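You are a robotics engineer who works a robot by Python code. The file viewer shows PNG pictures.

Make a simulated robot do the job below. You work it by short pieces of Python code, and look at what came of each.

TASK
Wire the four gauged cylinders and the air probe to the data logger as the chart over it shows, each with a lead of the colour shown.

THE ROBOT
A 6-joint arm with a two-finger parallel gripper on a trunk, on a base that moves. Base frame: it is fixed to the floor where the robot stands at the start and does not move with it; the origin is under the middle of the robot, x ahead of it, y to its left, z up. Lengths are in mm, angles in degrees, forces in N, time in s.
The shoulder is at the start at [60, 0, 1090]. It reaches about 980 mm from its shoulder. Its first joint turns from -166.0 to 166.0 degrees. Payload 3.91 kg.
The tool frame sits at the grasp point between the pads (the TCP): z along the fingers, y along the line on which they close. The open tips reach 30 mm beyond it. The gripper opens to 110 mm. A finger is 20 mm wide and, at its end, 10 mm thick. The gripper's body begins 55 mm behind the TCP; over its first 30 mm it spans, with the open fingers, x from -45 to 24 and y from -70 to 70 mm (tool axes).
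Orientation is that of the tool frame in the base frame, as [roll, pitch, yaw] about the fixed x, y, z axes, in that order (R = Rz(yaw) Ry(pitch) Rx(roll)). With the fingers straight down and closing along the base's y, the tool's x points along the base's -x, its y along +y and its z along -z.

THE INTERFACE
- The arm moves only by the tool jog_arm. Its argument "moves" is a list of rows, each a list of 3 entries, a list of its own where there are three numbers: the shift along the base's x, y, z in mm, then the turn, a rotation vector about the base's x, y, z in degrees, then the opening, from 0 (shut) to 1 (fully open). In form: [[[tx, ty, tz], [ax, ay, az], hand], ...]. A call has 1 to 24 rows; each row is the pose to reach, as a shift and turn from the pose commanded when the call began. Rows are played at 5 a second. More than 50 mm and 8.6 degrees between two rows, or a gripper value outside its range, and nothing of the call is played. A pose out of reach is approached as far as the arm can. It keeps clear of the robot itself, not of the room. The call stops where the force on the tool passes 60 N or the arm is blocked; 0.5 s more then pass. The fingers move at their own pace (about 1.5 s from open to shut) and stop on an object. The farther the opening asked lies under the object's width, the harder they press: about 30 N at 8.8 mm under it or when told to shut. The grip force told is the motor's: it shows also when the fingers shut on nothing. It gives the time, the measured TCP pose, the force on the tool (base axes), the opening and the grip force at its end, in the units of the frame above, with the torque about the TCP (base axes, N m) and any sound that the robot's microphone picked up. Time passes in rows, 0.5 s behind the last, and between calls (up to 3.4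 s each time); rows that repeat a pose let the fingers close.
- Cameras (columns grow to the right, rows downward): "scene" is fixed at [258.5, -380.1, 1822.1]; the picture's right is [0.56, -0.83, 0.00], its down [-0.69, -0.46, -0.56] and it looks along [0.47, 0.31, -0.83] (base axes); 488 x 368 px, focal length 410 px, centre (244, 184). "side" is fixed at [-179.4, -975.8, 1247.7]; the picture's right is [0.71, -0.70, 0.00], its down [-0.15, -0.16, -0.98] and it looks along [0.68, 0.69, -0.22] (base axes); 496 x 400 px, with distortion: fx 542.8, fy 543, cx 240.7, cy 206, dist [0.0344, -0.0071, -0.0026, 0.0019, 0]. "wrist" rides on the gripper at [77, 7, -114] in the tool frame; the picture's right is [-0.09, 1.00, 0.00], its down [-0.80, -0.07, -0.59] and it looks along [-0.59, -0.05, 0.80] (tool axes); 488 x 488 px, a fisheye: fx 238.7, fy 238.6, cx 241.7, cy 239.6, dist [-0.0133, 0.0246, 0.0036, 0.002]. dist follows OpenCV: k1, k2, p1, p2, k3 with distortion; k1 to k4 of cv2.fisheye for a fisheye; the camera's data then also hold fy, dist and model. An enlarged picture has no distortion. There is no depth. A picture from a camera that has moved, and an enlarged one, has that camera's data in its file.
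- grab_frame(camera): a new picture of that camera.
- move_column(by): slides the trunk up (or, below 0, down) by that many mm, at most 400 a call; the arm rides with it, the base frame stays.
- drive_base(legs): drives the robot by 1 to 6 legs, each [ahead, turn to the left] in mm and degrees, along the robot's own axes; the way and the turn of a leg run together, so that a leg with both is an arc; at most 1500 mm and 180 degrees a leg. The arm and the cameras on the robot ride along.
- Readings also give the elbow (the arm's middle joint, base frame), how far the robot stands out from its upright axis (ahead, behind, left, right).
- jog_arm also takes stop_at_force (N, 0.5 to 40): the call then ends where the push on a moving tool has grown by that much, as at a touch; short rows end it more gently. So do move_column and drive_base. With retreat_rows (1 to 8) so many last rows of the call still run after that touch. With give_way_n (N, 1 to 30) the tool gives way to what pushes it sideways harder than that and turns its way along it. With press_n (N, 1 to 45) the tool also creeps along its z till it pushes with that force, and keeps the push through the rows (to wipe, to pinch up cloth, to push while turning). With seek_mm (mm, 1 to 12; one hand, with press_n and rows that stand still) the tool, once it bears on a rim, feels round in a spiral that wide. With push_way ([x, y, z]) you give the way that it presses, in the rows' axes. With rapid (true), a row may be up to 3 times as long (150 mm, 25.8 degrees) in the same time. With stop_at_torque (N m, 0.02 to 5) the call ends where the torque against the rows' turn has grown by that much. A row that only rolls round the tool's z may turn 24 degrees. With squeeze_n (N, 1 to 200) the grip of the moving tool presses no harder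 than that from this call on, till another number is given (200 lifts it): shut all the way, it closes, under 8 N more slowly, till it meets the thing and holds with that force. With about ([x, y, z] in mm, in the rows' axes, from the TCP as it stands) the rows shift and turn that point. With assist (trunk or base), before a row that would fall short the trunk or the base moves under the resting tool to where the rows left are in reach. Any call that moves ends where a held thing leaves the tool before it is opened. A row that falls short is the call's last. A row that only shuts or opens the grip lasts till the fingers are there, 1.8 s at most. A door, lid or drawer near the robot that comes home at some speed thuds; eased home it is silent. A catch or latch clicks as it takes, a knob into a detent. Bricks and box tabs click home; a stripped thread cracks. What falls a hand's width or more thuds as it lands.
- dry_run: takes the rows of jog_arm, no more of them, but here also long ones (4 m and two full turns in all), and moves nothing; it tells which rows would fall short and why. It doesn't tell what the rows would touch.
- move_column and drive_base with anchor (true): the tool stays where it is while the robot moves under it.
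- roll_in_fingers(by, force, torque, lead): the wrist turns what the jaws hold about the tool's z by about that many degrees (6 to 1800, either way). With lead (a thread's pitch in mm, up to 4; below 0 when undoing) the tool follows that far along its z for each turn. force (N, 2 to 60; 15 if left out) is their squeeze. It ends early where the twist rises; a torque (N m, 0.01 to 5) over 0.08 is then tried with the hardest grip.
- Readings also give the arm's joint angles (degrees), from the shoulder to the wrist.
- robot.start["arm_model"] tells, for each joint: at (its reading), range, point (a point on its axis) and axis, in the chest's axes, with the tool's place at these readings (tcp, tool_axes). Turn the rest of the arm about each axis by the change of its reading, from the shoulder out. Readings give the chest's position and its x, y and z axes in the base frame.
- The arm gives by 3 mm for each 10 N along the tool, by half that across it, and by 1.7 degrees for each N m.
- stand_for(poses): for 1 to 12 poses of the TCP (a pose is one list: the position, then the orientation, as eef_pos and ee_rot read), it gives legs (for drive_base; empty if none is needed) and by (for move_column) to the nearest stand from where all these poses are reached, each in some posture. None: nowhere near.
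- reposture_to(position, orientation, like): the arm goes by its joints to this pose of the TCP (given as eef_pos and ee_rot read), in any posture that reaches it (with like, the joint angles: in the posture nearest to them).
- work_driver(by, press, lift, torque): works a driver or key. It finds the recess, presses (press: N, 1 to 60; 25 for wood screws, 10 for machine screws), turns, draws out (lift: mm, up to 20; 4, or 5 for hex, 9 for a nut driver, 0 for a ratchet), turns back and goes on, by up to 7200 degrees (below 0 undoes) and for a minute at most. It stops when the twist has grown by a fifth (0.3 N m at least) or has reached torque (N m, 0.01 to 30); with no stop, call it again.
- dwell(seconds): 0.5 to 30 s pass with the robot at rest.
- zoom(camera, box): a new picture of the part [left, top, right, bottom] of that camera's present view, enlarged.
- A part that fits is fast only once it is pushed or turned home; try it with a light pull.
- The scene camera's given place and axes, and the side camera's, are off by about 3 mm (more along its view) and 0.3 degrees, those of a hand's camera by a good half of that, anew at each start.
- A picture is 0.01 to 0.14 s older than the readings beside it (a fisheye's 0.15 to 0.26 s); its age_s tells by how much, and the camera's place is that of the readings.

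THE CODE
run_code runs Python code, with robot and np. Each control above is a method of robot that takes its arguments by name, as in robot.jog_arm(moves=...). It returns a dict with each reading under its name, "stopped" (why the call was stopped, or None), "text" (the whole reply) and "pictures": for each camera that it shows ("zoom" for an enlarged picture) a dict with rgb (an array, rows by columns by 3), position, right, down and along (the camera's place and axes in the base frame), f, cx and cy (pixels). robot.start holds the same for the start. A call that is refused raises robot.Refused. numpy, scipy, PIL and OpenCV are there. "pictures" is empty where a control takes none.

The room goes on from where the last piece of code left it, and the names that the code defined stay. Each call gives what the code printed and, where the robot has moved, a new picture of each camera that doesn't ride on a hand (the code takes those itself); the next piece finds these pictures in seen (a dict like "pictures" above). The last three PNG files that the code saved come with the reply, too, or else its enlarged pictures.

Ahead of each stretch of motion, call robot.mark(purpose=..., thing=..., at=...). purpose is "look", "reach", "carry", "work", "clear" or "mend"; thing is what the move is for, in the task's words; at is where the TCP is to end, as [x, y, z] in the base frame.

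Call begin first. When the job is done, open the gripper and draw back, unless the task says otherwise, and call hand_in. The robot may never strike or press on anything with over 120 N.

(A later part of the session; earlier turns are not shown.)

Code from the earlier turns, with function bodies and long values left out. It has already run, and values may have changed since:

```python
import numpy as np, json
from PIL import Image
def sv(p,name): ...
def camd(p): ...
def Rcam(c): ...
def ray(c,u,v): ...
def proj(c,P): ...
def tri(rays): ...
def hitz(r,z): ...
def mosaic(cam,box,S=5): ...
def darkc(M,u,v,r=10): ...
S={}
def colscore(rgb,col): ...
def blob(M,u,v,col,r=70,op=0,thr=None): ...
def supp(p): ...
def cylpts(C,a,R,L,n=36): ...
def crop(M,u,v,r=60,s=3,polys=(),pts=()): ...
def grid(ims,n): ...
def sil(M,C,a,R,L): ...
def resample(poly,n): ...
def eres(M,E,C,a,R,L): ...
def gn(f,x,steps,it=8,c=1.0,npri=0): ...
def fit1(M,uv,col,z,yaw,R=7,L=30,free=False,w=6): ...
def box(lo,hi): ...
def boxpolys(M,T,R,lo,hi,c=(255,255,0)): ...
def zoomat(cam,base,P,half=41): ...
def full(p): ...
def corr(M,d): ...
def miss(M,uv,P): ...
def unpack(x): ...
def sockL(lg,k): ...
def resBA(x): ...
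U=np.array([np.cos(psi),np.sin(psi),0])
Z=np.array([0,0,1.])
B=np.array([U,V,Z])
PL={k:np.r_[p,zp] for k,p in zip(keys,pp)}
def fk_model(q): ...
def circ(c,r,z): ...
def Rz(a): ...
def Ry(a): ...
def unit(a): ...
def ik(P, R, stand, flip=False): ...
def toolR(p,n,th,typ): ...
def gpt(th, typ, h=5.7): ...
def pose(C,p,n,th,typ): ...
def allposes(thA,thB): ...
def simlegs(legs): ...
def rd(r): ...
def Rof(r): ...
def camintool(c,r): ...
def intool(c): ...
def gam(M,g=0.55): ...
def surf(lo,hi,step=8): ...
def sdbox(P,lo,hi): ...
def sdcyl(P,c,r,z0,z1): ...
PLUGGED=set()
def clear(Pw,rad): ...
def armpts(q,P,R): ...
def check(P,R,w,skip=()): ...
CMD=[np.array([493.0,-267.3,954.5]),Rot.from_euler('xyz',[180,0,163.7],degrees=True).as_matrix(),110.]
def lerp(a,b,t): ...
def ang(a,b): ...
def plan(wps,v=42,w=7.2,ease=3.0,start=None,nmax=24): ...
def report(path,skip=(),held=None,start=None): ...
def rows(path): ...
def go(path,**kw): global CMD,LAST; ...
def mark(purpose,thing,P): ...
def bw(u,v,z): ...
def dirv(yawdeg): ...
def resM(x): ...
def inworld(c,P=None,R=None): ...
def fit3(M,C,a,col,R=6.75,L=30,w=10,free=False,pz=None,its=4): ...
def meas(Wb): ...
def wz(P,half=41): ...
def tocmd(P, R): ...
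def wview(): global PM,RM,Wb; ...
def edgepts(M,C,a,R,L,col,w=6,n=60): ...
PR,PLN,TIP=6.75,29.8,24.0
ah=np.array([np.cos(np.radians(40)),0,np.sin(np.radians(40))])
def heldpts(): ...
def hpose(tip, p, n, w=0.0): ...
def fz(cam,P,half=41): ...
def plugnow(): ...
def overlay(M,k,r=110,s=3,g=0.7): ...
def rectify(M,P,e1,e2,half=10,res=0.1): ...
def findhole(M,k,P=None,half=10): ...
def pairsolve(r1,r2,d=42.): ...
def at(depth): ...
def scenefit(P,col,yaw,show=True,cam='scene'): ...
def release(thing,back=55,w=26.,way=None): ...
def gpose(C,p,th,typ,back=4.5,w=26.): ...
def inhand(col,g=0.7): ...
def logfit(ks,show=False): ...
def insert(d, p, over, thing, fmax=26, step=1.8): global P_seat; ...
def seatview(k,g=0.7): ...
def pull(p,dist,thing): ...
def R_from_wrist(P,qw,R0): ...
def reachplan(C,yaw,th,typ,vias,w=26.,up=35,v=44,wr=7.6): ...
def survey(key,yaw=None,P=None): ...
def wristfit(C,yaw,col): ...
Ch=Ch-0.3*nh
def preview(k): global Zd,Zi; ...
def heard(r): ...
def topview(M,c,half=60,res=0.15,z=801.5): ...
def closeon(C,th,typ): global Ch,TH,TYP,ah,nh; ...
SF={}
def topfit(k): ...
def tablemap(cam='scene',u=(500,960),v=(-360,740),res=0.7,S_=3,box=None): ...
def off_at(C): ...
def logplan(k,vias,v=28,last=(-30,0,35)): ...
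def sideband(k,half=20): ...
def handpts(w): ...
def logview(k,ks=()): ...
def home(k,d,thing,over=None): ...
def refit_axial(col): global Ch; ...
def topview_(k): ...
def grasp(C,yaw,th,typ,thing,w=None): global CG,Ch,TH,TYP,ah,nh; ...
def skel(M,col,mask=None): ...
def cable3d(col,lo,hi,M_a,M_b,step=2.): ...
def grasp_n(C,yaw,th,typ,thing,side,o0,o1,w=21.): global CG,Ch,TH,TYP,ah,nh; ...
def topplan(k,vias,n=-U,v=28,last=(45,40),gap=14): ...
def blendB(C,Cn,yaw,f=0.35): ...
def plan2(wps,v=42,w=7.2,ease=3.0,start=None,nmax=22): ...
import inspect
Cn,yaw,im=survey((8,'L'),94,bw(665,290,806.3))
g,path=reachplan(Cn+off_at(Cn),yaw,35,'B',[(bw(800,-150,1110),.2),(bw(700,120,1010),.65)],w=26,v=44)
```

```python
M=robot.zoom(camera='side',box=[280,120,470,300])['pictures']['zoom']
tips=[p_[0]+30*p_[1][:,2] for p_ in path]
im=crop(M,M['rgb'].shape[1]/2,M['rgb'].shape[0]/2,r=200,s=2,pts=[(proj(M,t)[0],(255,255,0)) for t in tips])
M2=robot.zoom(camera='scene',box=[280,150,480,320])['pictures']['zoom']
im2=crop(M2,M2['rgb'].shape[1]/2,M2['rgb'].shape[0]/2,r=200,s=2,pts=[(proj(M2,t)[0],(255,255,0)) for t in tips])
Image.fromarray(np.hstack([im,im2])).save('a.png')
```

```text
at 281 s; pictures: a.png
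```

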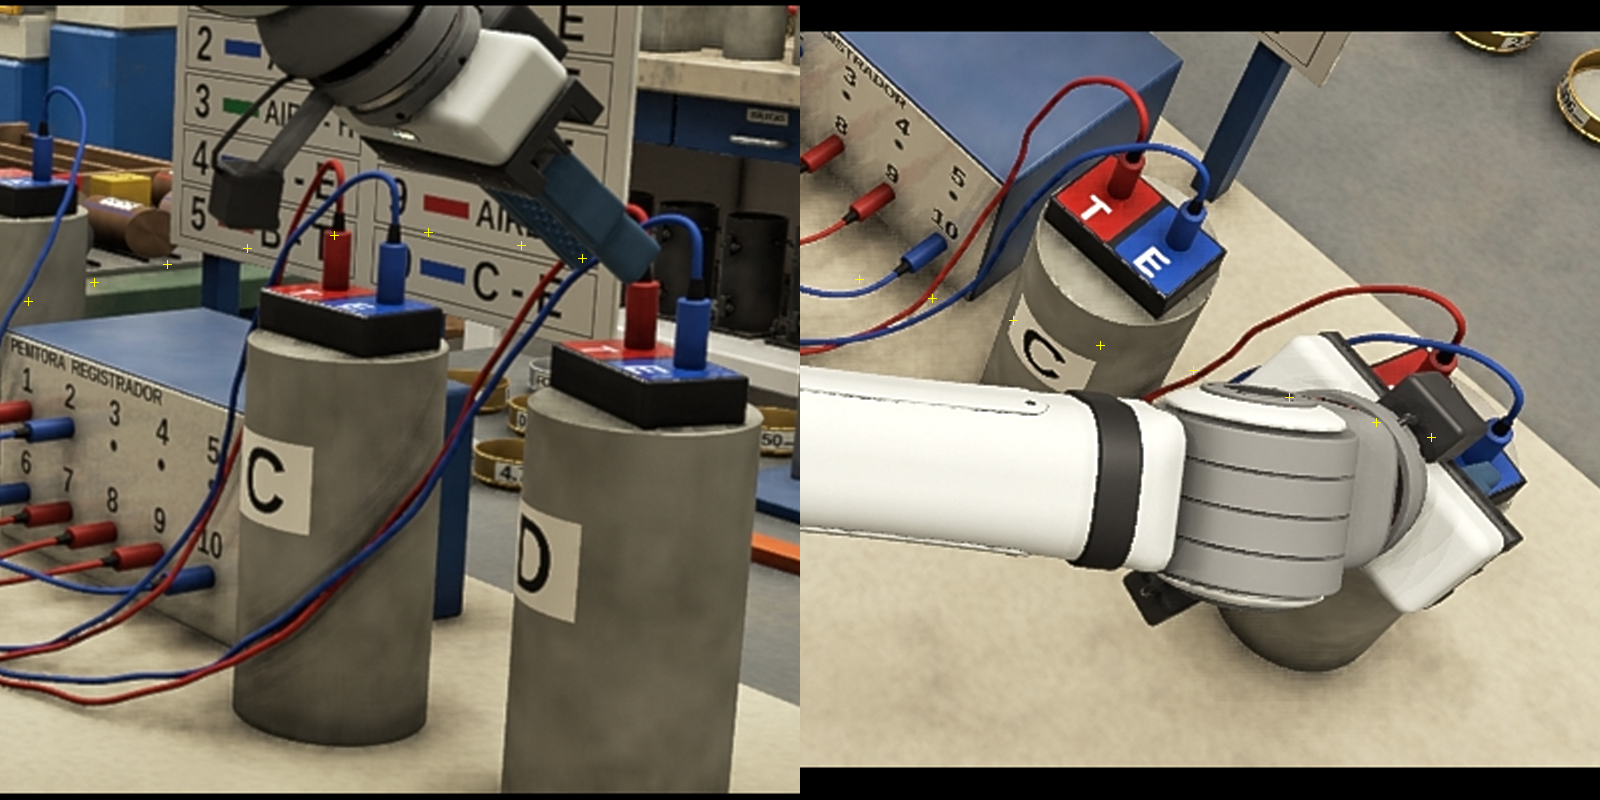

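```python
g,path=reachplan(Cn+off_at(Cn),yaw,35,'B',[(bw(805,-185,1120),.15),(bw(700,120,1010),.65)],w=26,v=44)
if report(path):
    mark('reach','free plug of the blue lead from D-E',g[0]); go(path)
    C,yw,e,n=wristfit(Cn+off_at(Cn),yaw,'blue')
```

```text
rows 21 step 44 mm 7.7 deg dq max [3. 5. 0. 7. 0. 2. 7.] 
 qmin [   9.    6.    0.   60.   32.   47. -138.] qmax [ 45.  34.   0. 113.  36.  69. -50.] 
 clearance {'table': (34.5, 21), 'plugD-E': (38.7, 1), 'D': (52.2, 2), 'C': (65.5, 7)}
t 285.7 stopped None | err uvz [-1.67 -1.09 -0.11] rot [-0.03  0.19 -0.22] | F uvz [ 1.11 -0.17  0.1 ] T [0.02 0.01 0.01] | w 26.0 0.0 | chest z 901.4
   >> joints allow a turn about the tool's z of: [310.0, -30.0]
cam-cmd uvz [-0.47  0.2   0.79] rot [ 0.12  0.03 -0.15]
Traceback (most recent call last):
  File "code42", line 4, in wristfit
    x,E,e=fit1(Zp,proj(Zp,C)[0],col,ZP,np.radians(yaw),R=PR,L=PLN,w=14)
          ~~~~^^^^^^^^^^^^^^^^^^^^^^^^^^^^^^^^^^^^^^^^^^^^^^^^^^^^^^^^^
  File "code10", line 32, in fit1
    E=edgepts(M,np.r_[x[:2],z],[np.cos(x[2]),np.sin(x[2]),0],x[3],x[4],col,w=w*(1.5 if it==0 else 1))
  File "code25", line 4, in edgepts
    E=_edge0(M,C,a,R,L,col,w,n)
  File "code24", line 8, in edgepts
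    base={'r':0.08,'b':-0.12,'g':-0.05}[col]
         ~~~~~~~~~~~~~~~~~~~~~~~~~~~~~~^^^^^
KeyError: 'blue'
at 286 s; pictures: scene, side, 634_zoom.png
```

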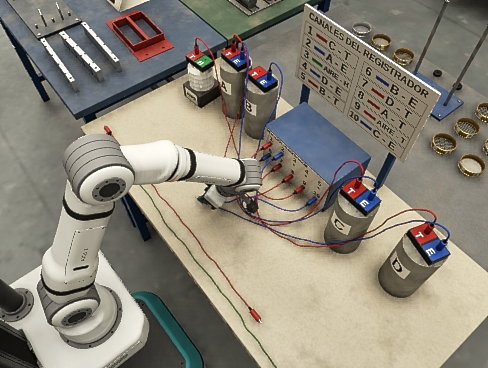

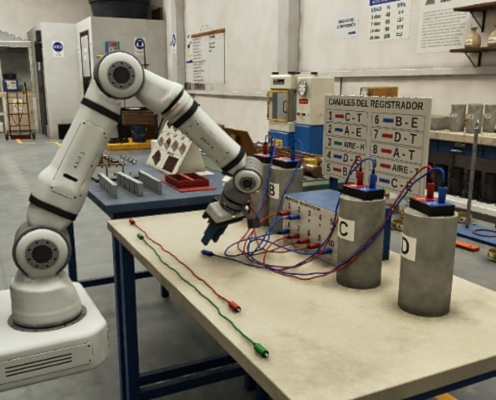

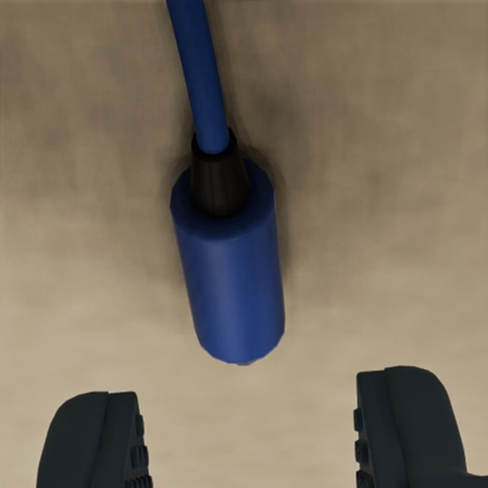

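```python
C,yw,e,n=wristfit(Cn+off_at(Cn),yaw,'b')
```

```text
cam-cmd uvz [-0.47  0.2   0.79] rot [ 0.12  0.03 -0.15]
wrist plug [666.41 290.23 806.3 ] diff [1.36 1.03 0.  ] yaw 95.2 e 0.38 n 51
at 286 s; pictures: a.png
```

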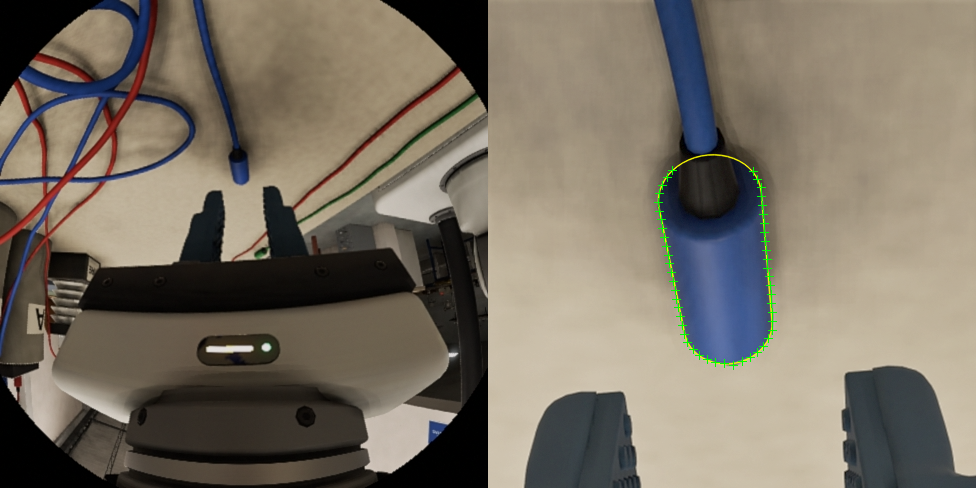

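```python
C=blendB(C,Cn+off_at(Cn),yw)
r=grasp(C,yw,35,'B','free plug of the blue lead from D-E')
Zh,im=inhand('b'); Image.fromarray(im).save('a.png')
k=4
path,ok=logplan(k,[(bw(0,0,45),.06),(bw(730,215,945),.55)],last=(-25,0,20),v=28)
print(ok)
for p_ in path: print(np.round(B@p_[0]), np.round(B@(p_[0]+p_[1]@Ch)), np.round(B@p_[1]@ah,2))
```

```text
t 287.6 stopped None | err uvz [-0.21 -0.47  0.89] rot [-0.03  0.19  0.04] | F uvz [ 0.56 -1.08  1.6 ] T [ 0.   -0.01 -0.01] | w 12.7 30.2 | chest z 901.4
   >> mean force: [0.24, -0.12, 0.66]
   >> joints allow a turn about the tool's z of: [310.0, -30.0]
cam-cmd uvz [ 0.85 -0.49  0.83] rot [0.04 0.05 0.05]
rows 21 step 22 mm 7.5 deg dq max [1. 4. 0. 2. 1. 3. 8.] 
 qmin [   7.    7.    0.  106.   17.   21. -141.] qmax [ 12.  24.   0. 117.  34.  65. -25.] 
 clearance {'held/logger': (16.6, 21), 'logger': (31.4, 21), 'held/plug2': (66.5, 15), 'plug2': (74.3, 15)}
True
[673. 275. 837.] [667. 290. 813.] [-0.38  0.92 -0.02]
[673. 275. 854.] [669. 289. 830.] [-0.34  0.94 -0.05]
[678. 270. 873.] [676. 283. 848.] [-0.24  0.97 -0.11]
[685. 263. 886.] [684. 275. 861.] [-0.11  0.98 -0.16]
[692. 255. 897.] [693. 267. 871.] [ 0.01  0.98 -0.19]
[699. 248. 907.] [702. 258. 880.] [ 0.14  0.97 -0.21]
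[707. 240. 916.] [712. 249. 889.] [ 0.27  0.94 -0.23]
[715. 231. 923.] [722. 240. 897.] [ 0.39  0.89 -0.23]
[724. 222. 930.] [732. 230. 903.] [ 0.51  0.83 -0.22]
[735. 213. 935.] [744. 219. 909.] [ 0.61  0.76 -0.21]
[746. 202. 938.] [756. 208. 912.] [ 0.71  0.68 -0.18]
[758. 191. 940.] [770. 196. 915.] [ 0.8   0.58 -0.16]
[772. 179. 940.] [784. 183. 915.] [ 0.87  0.48 -0.13]
[786. 166. 939.] [800. 169. 914.] [ 0.92  0.37 -0.1 ]
[802. 154. 937.] [817. 156. 912.] [ 0.96  0.26 -0.06]
[819. 141. 933.] [834. 142. 909.] [ 0.99  0.14 -0.03]
[837. 131. 927.] [853. 132. 903.] [ 1.    0.04 -0.  ]
[849. 130. 918.] [866. 130. 894.] [1.   0.01 0.  ]
[853. 130. 915.] [869. 130. 891.] [1. 0. 0.]
[854. 130. 914.] [870. 130. 891.] [1. 0. 0.]
[854. 130. 914.] [870. 130. 891.] [1. 0. 0.]
at 288 s; pictures: scene, side, a.png
```

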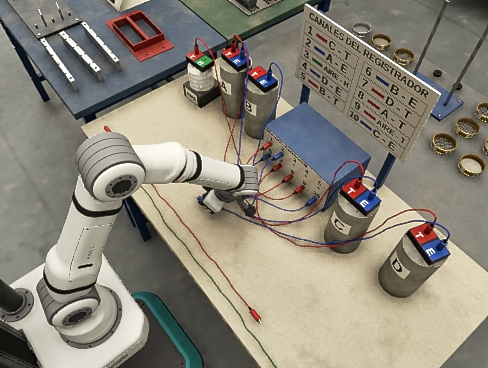

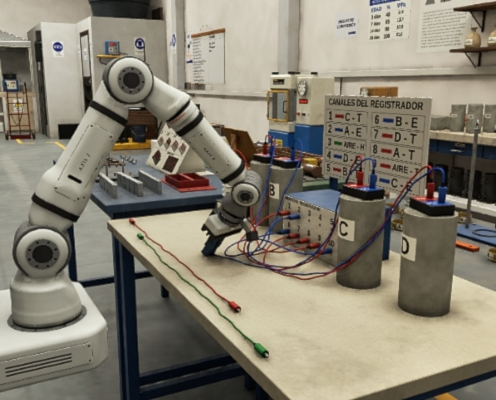

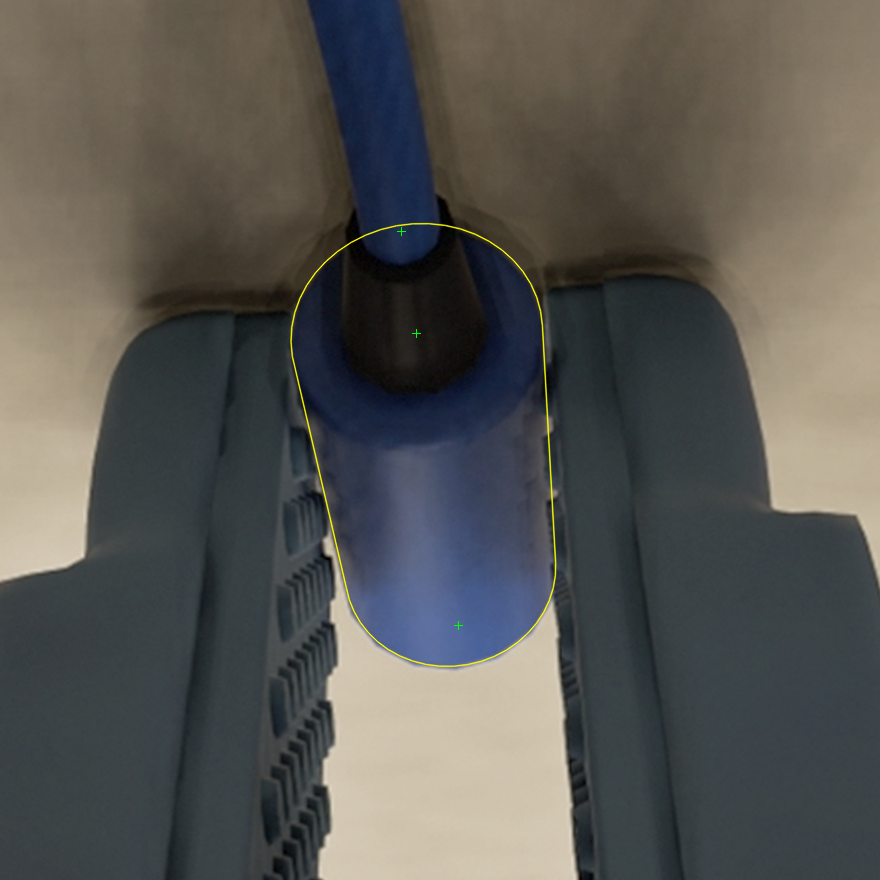

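```python
mark('carry','blue lead plug to logger channel 4',hpose(S[k]+9*U,U,Z)[0]); r=go(path)
d=logview(k,[3,5])
```

```text
t 291.9 stopped None | err uvz [-0.58  1.33  1.15] rot [-0.12 -0.25 -0.01] | F uvz [ 0.25 -0.13 -0.2 ] T [0.03 0.02 0.01] | w 12.7 29.7 | chest z 901.4
   >> joints allow a turn about the tool's z of: [190.0, -150.0]
cam-cmd uvz [-0.12  2.35  0.33] rot [-0.19 -0.25  0.05]
plane hit - tip [18.   -0.49 -0.09] 0.94
 hole 3 [ 0.   -0.41 -0.01] 0.94; hole 5 [-0.   -0.56 -0.1 ] 0.94; hole 4 [-0.   -0.53 -0.11] 0.94;
 shift uvz [-0.27 -0.49  0.03] yaw -0.04 rms 0.02
grid - tip [17.73 -0.49  0.03]
at 292 s; pictures: scene, side, a.png, b.png
```

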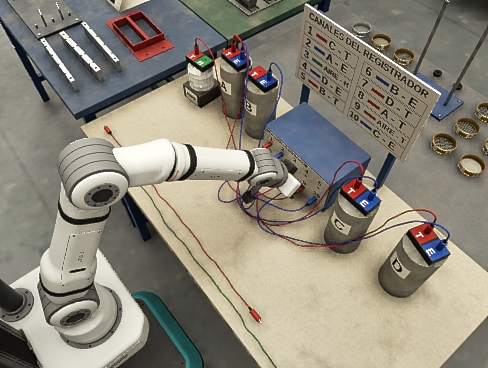

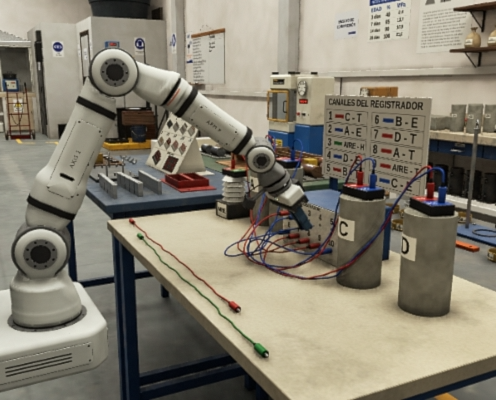

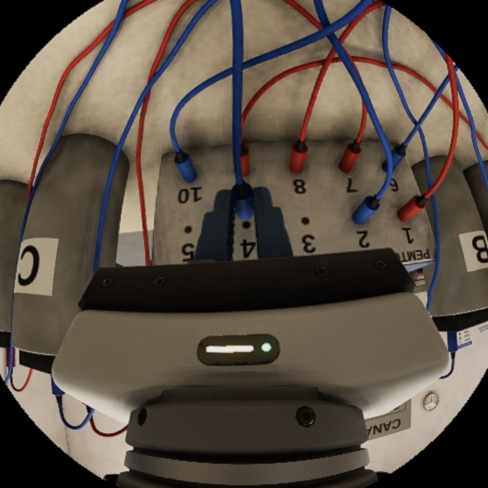

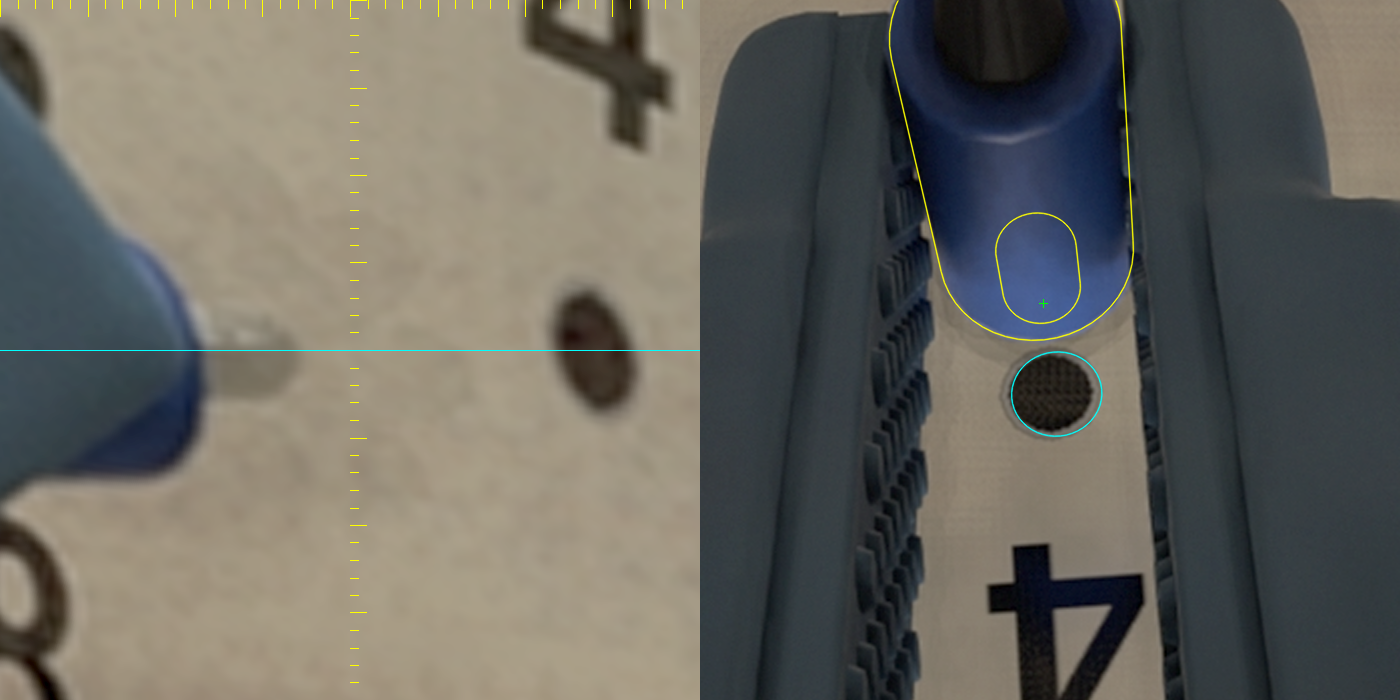

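```python
ok=home(k,bw(17.7,-0.4,0.2),'blue lead plug in logger channel 4',over=8.5)
if ok:
    PLUGGED.add(k); release('plug in logger channel 4')
    im,MM=tablemap(); Image.fromarray(im.astype(np.uint8)).save('map.png')
```

```text
t 295.3 stopped None | err uvz [-8.71  1.27  1.05] rot [0.04 0.95 0.2 ] | F uvz [-21.83   2.48   0.6 ] T [0.06 0.43 0.  ] | w 12.7 30.0 | chest z 902.0
   >> mean force: [-19.53, 7.96, 1.07]
   >> joints allow a turn about the tool's z of: [190.0, -150.0]
   >> heard: snap
depth by reading 8.8
t 296.4 stopped None | err uvz [1.52 0.36 0.15] rot [-0.2  -0.35  0.03] | F uvz [3.26 0.64 0.  ] T [ 0.02 -0.03  0.01] | w 12.7 30.3 | chest z 902.3
   >> mean force: [2.74, -0.27, -0.43]
   >> joints allow a turn about the tool's z of: [190.0, -150.0]
pull 2.7 N depth by reading 8.2
cam-cmd uvz [2.53 0.61 1.14] rot [-0.26 -0.38  0.05]
HOME
t 298.3 stopped None | err uvz [ 0.36  0.89 -0.32] rot [-0.12 -0.35  0.09] | F uvz [0.58 1.13 0.6 ] T [ 0.03 -0.01  0.01] | w 26.6 0.2 | chest z 902.3
   >> joints allow a turn about the tool's z of: [190.0, -150.0]
at 298 s; pictures: scene, side, a.png, map.png
```

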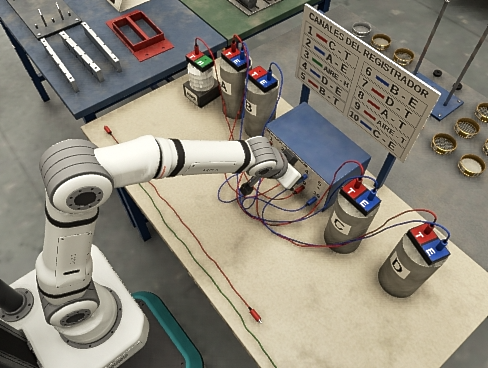

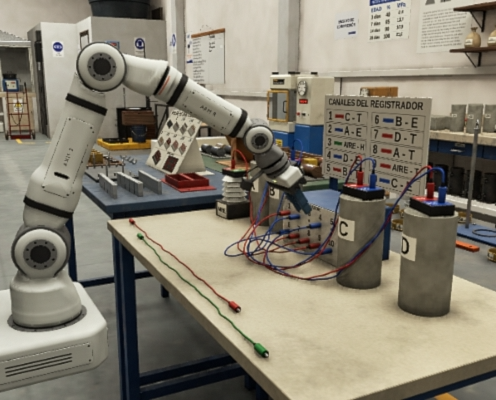

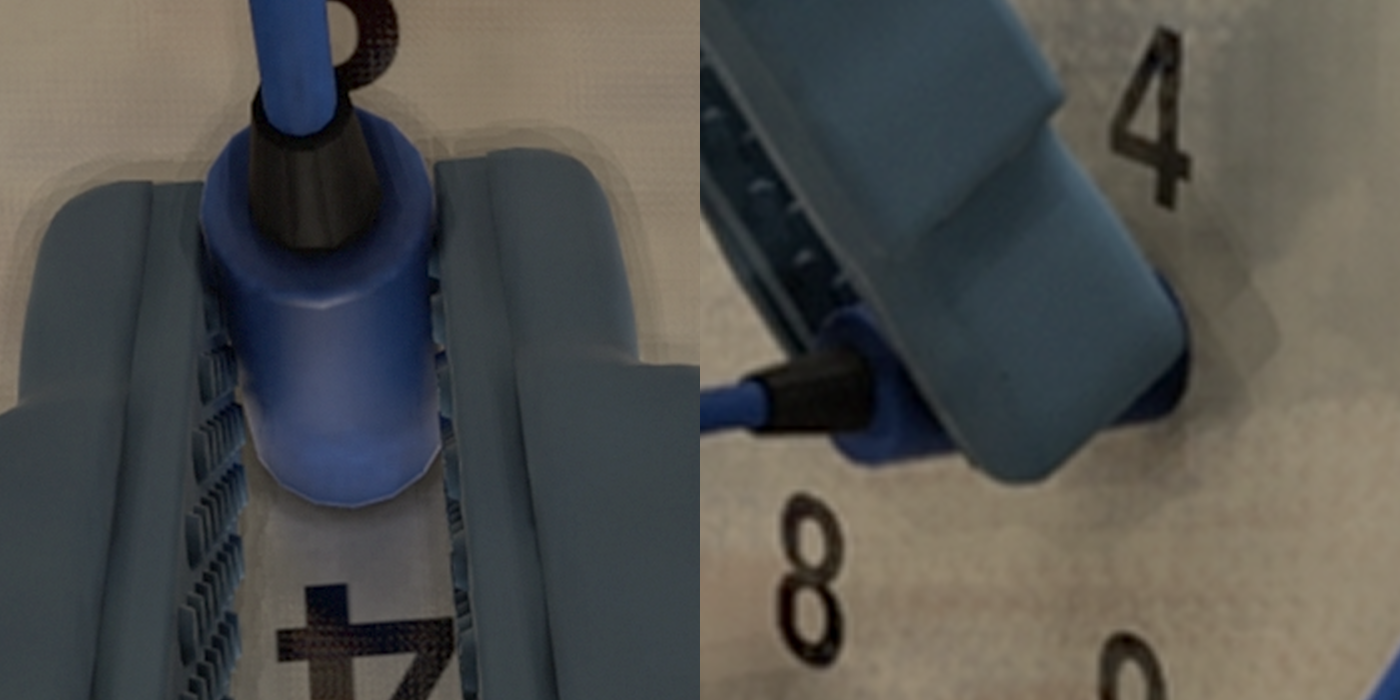

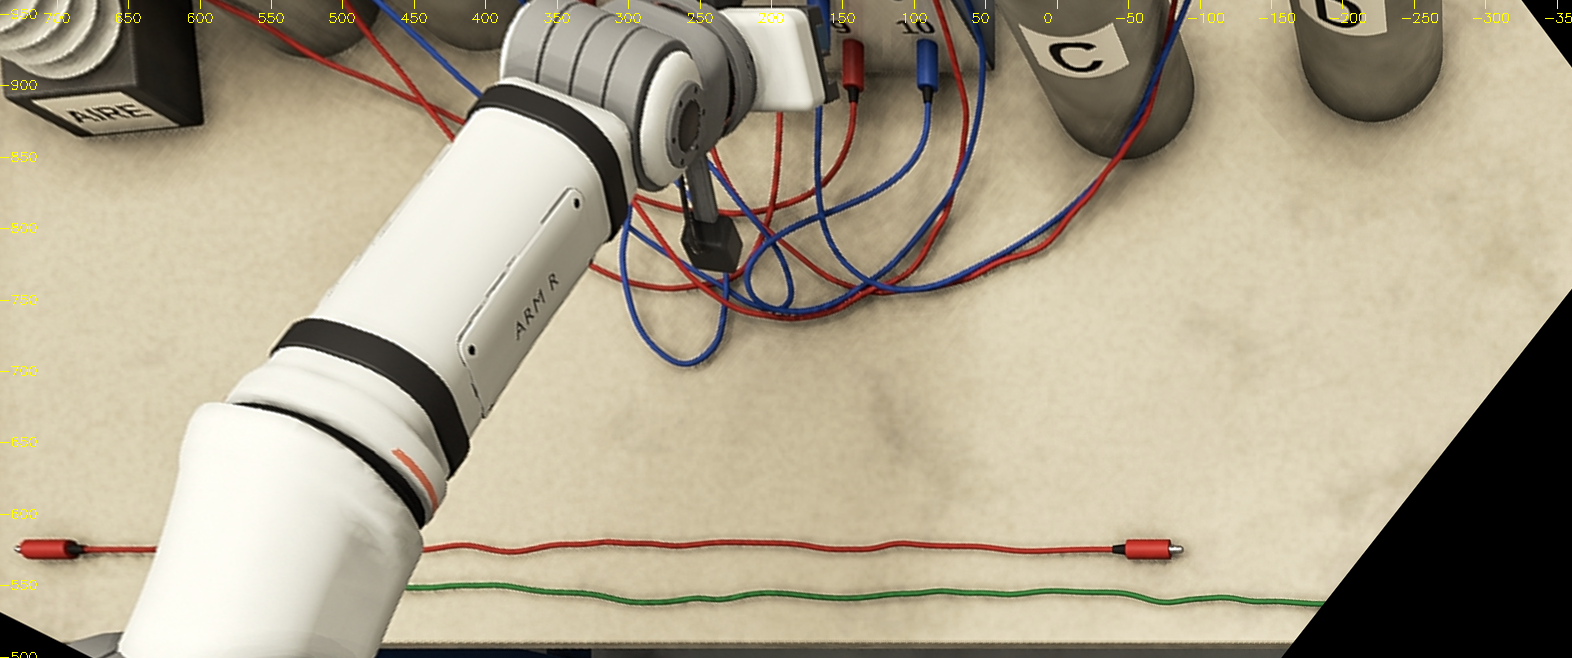

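```python
Cn,yaw,im=survey((9,'L'))
Image.fromarray(np.asarray(im).astype(np.uint8)).save('a.png')
print(B@CMD[0], B@CMD[1])
g,path=reachplan(Cn+off_at(Cn),yaw,40,'A',[(bw(760,190,1005),.12),(bw(610,520,950),.7)],w=26,v=46)
print(report(path))
for p_ in path: print(np.round(B@p_[0]), np.round(B@p_[1][:,2],2), np.round(B@(p_[0]+p_[1]@np.array([77,7,-114]))))
print(B@g[0],B@g[1])
print(B@S['B-T'],B@SF['B-T'],B@S['B-E'],B@SF['B-E'])
```

```text
scene plug [575.05 701.69 806.3 ] yaw 71.8 e 0.18 53
 moved [-0.05 -0.49  0.38]
[846.52 129.33 959.42] [[-0.82 -0.    0.58]
 [-0.    1.    0.  ]
 [-0.58  0.   -0.82]]
rows 21 step 43 mm 7.6 deg dq max [4. 5. 0. 5. 3. 0. 7.] 
 qmin [-44.  -5.   0. 103.  14.  27. -21.] qmax [ 12.  21.   0. 128.  66.  29.  80.] 
 clearance {'table': (34.6, 20), 'plug4': (38.7, 1), 'plug2': (104.5, 4), 'plug1': (136.6, 6)}
True
[837. 136. 964.] [ 0.58  0.01 -0.82] [ 709.  144. 1013.]
[817. 150. 975.] [ 0.58  0.03 -0.81] [ 688.  161. 1023.]
[786. 177. 988.] [ 0.59  0.07 -0.8 ] [ 658.  191. 1037.]
[760. 211. 992.] [ 0.59  0.12 -0.8 ] [ 633.  228. 1044.]
[739. 247. 991.] [ 0.58  0.18 -0.8 ] [ 615.  264. 1048.]
[720. 282. 988.] [ 0.56  0.24 -0.79] [ 599.  299. 1052.]
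[702. 319. 983.] [ 0.53  0.31 -0.79] [ 585.  334. 1055.]
[685. 355. 977.] [ 0.49  0.37 -0.79] [ 574.  367. 1058.]
[668. 392. 971.] [ 0.45  0.42 -0.79] [ 565.  400. 1061.]
[653. 428. 964.] [ 0.39  0.47 -0.79] [ 558.  432. 1063.]
[638. 464. 955.] [ 0.34  0.52 -0.78] [ 554.  464. 1064.]
[624. 499. 946.] [ 0.28  0.56 -0.78] [ 552.  496. 1063.]
[612. 533. 935.] [ 0.22  0.58 -0.78] [ 553.  527. 1059.]
[602. 566. 922.] [ 0.17  0.6  -0.78] [ 557.  557. 1052.]
[594. 598. 907.] [ 0.12  0.62 -0.78] [ 563.  588. 1041.]
[586. 629. 891.] [ 0.07  0.63 -0.77] [ 570.  617. 1027.]
[580. 656. 876.] [ 0.03  0.64 -0.77] [ 577.  643. 1013.]
[577. 672. 867.] [ 0.01  0.64 -0.77] [ 581.  658. 1004.]
[576. 678. 864.] [ 0.    0.64 -0.76] [ 582.  663. 1001.]
[575. 678. 864.] [ 0.    0.64 -0.76] [ 582.  664. 1000.]
[575. 679. 864.] [ 0.    0.64 -0.76] [ 582.  664. 1000.]
[575.49 686.59 828.51] [[-0.    1.    0.  ]
 [ 0.76 -0.    0.64]
 [ 0.64  0.   -0.76]]
[ 984.92  428.65 1021.  ] [ 984.42  427.15 1021.  ] [ 984.9   386.64 1021.  ] [ 984.4   385.14 1021.  ]
at 298 s; pictures: a.png
```

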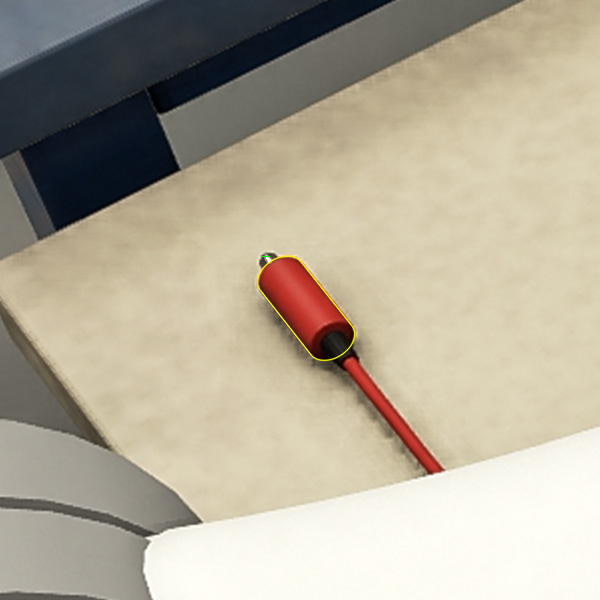

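```python
mark('reach','red lead plug for cylinder B, socket T',g[0]); go(path)
C,yw,e,n=wristfit(Cn+off_at(Cn),yaw,'r')
```

```text
t 302.8 stopped None | err uvz [-1.93  0.75  1.29] rot [-0.12  0.15 -0.02] | F uvz [0.26 0.5  0.5 ] T [ 0.03 -0.01 -0.03] | w 26.6 0.2 | chest z 902.3
   >> joints allow a turn about the tool's z of: [90.0, -250.0]
cam-cmd uvz [-1.22 -1.4   0.67] rot [-0.14  0.17  0.04]
wrist plug [576.78 704.14 806.3 ] diff [1.24 0.15 0.  ] yaw 70.8 e 0.61 n 54
at 303 s; pictures: scene, side, a.png
```

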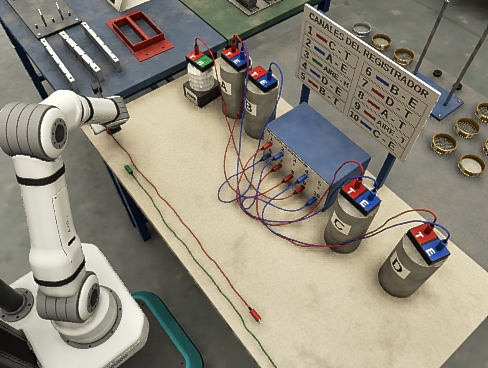

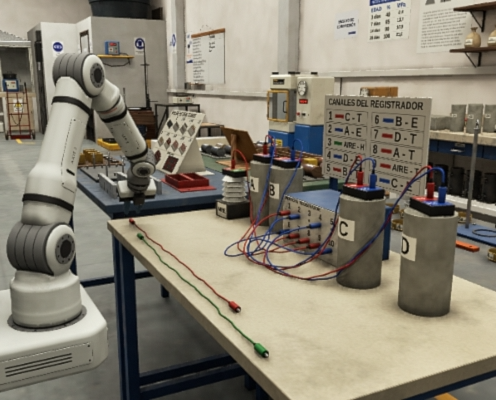

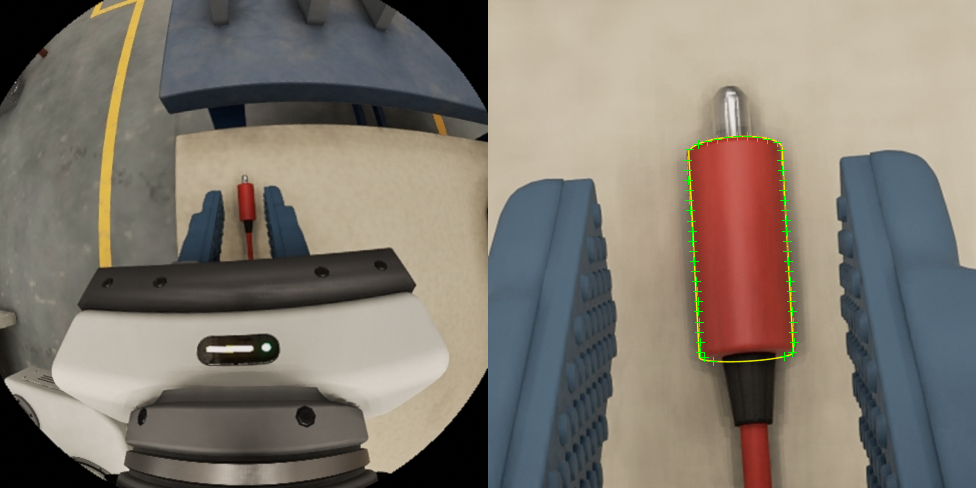

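```python
r=grasp(C,71.3,40,'A','red lead plug for cylinder B, socket T')
im0=refit_axial('r')
k='B-T'; S[k]=SF[k]+bw(0,1.3,0)
path,ok=topplan(k,[(bw(0,0,50),.05),(bw(720,560,1030),.6)],n=-U,v=34,last=(55,25),gap=13)
print(ok)
for p_ in path: print(np.round(B@p_[0]), np.round(B@(p_[0]+p_[1]@Ch)), np.round(B@p_[1]@ah,2), np.round(B@(p_[0]+p_[1]@np.array([77,7,-114]))))
M=robot.zoom(camera='side',box=[200,120,340,280])['pictures']['zoom']
pts=[p_[0]+p_[1]@(Ch+ah*TIP) for p_ in path]; cams=[p_[0]+p_[1]@np.array([77,7,-114]) for p_ in path]
im=crop(M,M['rgb'].shape[1]/2,M['rgb'].shape[0]/2,r=200,s=2,pts=[(proj(M,t)[0],(255,255,0)) for t in pts]+[(proj(M,t)[0],(0,255,255)) for t in cams])
M2=robot.zoom(camera='scene',box=[160,20,320,190])['pictures']['zoom']
im2=crop(M2,M2['rgb'].shape[1]/2,M2['rgb'].shape[0]/2,r=200,s=2,pts=[(proj(M2,t)[0],(255,255,0)) for t in pts]+[(proj(M2,t)[0],(0,255,255)) for t in cams])
Image.fromarray(im0).save('a.png'); Image.fromarray(np.hstack([im,im2])).save('b.png')
```

```text
t 304.7 stopped None | err uvz [-0.39 -0.66  0.79] rot [-0.22  0.15  0.1 ] | F uvz [-1.14 -0.69  1.1 ] T [ 0.03 -0.02  0.02] | w 12.7 30.1 | chest z 902.3
   >> mean force: [-0.54, 0.01, 1.15]
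   >> joints allow a turn about the tool's z of: [100.0, -240.0]
cam-cmd uvz [-0.45 -0.28 -0.13] rot [-0.12  0.15  0.22]
axial refit 0.75 from 23 points
rows 23 step 35 mm 7.8 deg dq max [2. 4. 0. 4. 7. 1. 2.] 
 qmin [-44.  10.   0.  72. -29.  27.  37.] qmax [-19.  28.   0. 115.  74.  35.  71.] 
 clearance {'held/B': (13.1, 22), 'plugB-E': (24.8, 21), 'B': (40.5, 19), 'held/A': (55.3, 17)}
True
[577. 687. 838.] [577. 705. 815.] [-0.01  1.    0.01] [580. 671. 975.]
[578. 685. 859.] [579. 704. 836.] [-0.05  1.    0.02] [575. 669. 995.]
[589. 676. 883.] [591. 695. 860.] [-0.13  0.99  0.  ] [ 572.  659. 1018.]
[603. 663. 903.] [606. 682. 880.] [-0.2   0.98 -0.04] [ 573.  648. 1036.]
[618. 650. 921.] [622. 668. 899.] [-0.27  0.96 -0.1 ] [ 575.  636. 1051.]
[634. 636. 939.] [639. 653. 916.] [-0.32  0.93 -0.17] [ 577.  624. 1064.]
[649. 622. 955.] [656. 639. 932.] [-0.36  0.9  -0.25] [ 580.  612. 1074.]
[666. 608. 972.] [674. 624. 949.] [-0.39  0.86 -0.34] [ 585.  599. 1083.]
[683. 593. 988.] [693. 608. 965.] [-0.4   0.81 -0.43] [ 592.  586. 1091.]
[ 702.  578. 1003.] [713. 592. 980.] [-0.39  0.75 -0.53] [ 601.  572. 1097.]
[ 722.  562. 1018.] [735. 574. 995.] [-0.37  0.69 -0.62] [ 613.  557. 1101.]
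[ 745.  545. 1032.] [ 759.  556. 1010.] [-0.34  0.62 -0.71] [ 628.  542. 1105.]
[ 769.  526. 1046.] [ 785.  536. 1023.] [-0.29  0.53 -0.8 ] [ 646.  526. 1108.]
[ 795.  507. 1058.] [ 812.  515. 1036.] [-0.24  0.44 -0.87] [ 667.  509. 1110.]
[ 822.  488. 1069.] [ 841.  494. 1048.] [-0.18  0.34 -0.92] [ 691.  492. 1111.]
[ 850.  469. 1078.] [ 870.  473. 1058.] [-0.12  0.24 -0.96] [ 716.  474. 1112.]
[ 879.  451. 1087.] [ 900.  454. 1067.] [-0.07  0.14 -0.99] [ 743.  457. 1111.]
[ 910.  436. 1091.] [ 932.  436. 1073.] [-0.02  0.04 -1.  ] [ 773.  442. 1109.]
[ 938.  429. 1086.] [ 961.  429. 1068.] [-0.  0. -1.] [ 802.  436. 1101.]
[ 955.  428. 1079.] [ 978.  429. 1061.] [ 0.  0. -1.] [ 819.  435. 1093.]
[ 961.  428. 1077.] [ 984.  429. 1058.] [ 0.  0. -1.] [ 824.  435. 1091.]
[ 962.  428. 1076.] [ 984.  429. 1058.] [ 0.  0. -1.] [ 825.  435. 1090.]
[ 962.  428. 1076.] [ 984.  429. 1058.] [ 0.  0. -1.] [ 825.  435. 1090.]
at 305 s; pictures: scene, side, a.png, b.png
```

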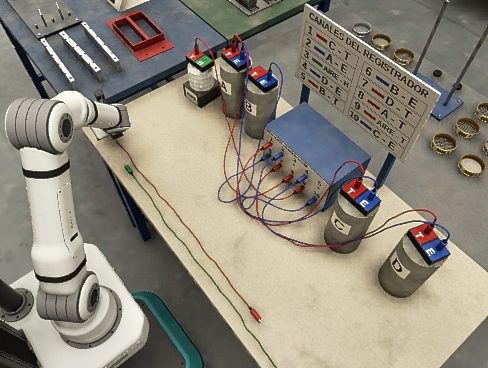

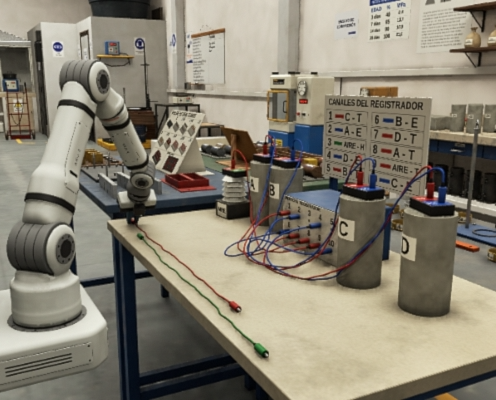

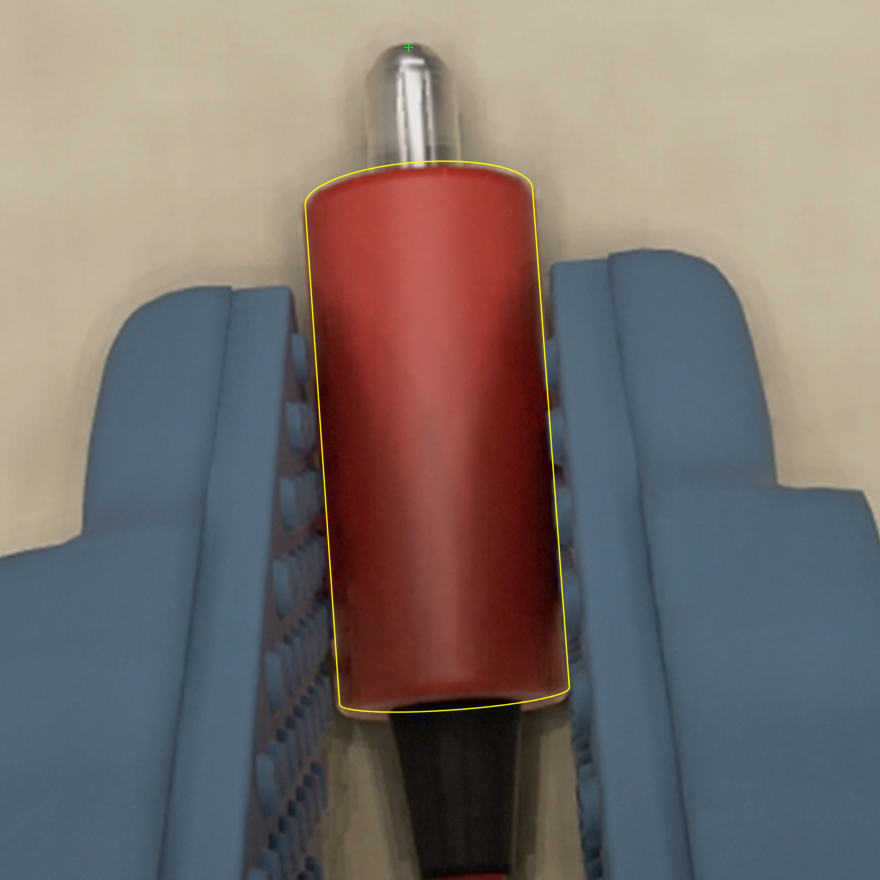

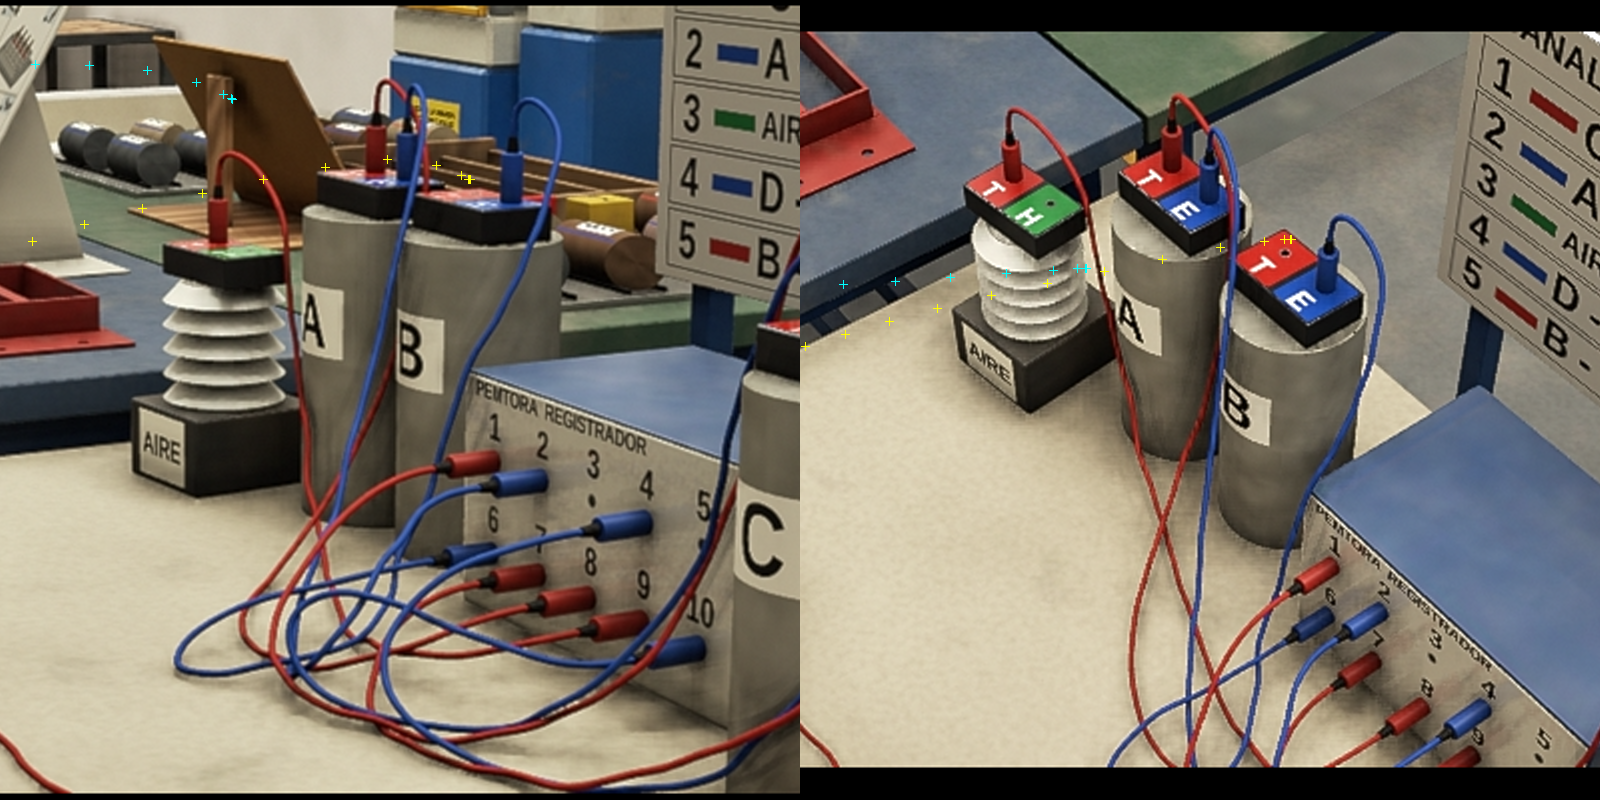

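```python
def ray_(M,px):
    d=np.array(M['along'])+np.array(M['right'])*(px[0]-M['cx'])/M['f']+np.array(M['down'])*(px[1]-M['cy'])/M['f']
    return np.array(M['position'],float),unit(d)
def uncrop(M,p,off=0,r=200,s=2):
    h,w=M['rgb'].shape[:2]; return np.array([(p[0]-off)/s-r+w/2,p[1]/s-r+h/2])
def tri_curve(Ma,pa,Mb,pb):
    pb=np.array(pb,float); t=np.linspace(0,len(pb)-1,400); q=np.c_[np.interp(t,range(len(pb)),pb[:,0]),np.interp(t,range(len(pb)),pb[:,1])]
    out=[]
    for p in pa:
        o1,d1=ray_(Ma,p); best=None
        for x in q:
            o2,d2=ray_(Mb,x); s=np.linalg.lstsq(np.c_[d1,-d2],o2-o1,rcond=None)[0]; A_,B_=o1+d1*s[0],o2+d2*s[1]; e=np.linalg.norm(A_-B_)
            if best is None or e<best[0]: best=(e,(A_+B_)/2)
        out.append(best)
    return out
pa=[uncrop(M,p) for p in [(415,88),(423,120),(415,170),(405,220),(395,280),(378,350),(355,420),(338,500)]]
pb=[uncrop(M2,p,800) for p in [(1213,130),(1230,160),(1235,210),(1230,270),(1224,330),(1216,400),(1208,480),(1200,560),(1192,650)]]
cabAE=tri_curve(M,pa,M2,pb)
for e,P in cabAE: print(round(e,1),np.round(B@P))
cab=np.array([P for e,P in cabAE]); t=np.linspace(0,len(cab)-1,80); cab=np.array([np.interp(t,range(len(cab)),cab[:,i]) for i in range(3)]).T
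def cabclear(path,cab,w=13.):
    out=[]
    for p_ in path:
        H=handpts(w if p_[2]==0 else p_[2]); Pw=p_[0]+H[:,:3]@p_[1].T
        dd=np.linalg.norm(Pw[:,None]-cab[None],axis=2)-H[:,3:4]
        hp=p_[0]+heldpts()@p_[1].T; d2=np.linalg.norm(hp[:,None]-cab[None],axis=2)-7
        out.append((round(dd.min()),round(d2.min())))
    return out
print(cabclear(path,cab))
```

```text
4.7 [ 962.  463. 1088.]
5.5 [ 981.  486. 1065.]
0.1 [ 970.  471. 1036.]
0.1 [ 955.  457. 1007.]
0.0 [943. 448. 972.]
0.0 [921. 428. 933.]
0.0 [886. 394. 899.]
0.1 [865. 375. 856.]
[(302, 418), (307, 414), (308, 398), (306, 377), (303, 356), (293, 334), (282, 313), (271, 292), (260, 270), (246, 248), (227, 225), (203, 201), (175, 174), (145, 147), (116, 115), (88, 83), (56, 55), (27, 34), (18, 27), (13, 32), (14, 35), (13, 35), (13, 35)]
at 305 s; pictures: none, as the robot has not moved
```

```python
mark('carry','red lead plug to cylinder B, socket T',hpose(S[k]-9*Z,-Z,-U)[0]); r=go(path)
d=topview_(k)
```

```text
t 309.6 stopped None | err uvz [-1.   -1.26 -0.14] rot [ 0.07 -0.05  0.02] | F uvz [-1.04 -0.02 -0.4 ] T [-0.    0.01  0.  ] | w 12.6 29.3 | chest z 902.3
   >> joints allow a turn about the tool's z of: [130.0, -210.0]
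cam-cmd uvz [-1.75  0.49  0.33] rot [-0.09 -0.13  0.  ]
plane hit - tip [  3.69   0.26 -13.  ] 0.9
side lateral axis [ 0.86 -0.52  0.  ]
at 310 s; pictures: scene, side, a.png, b.png
```

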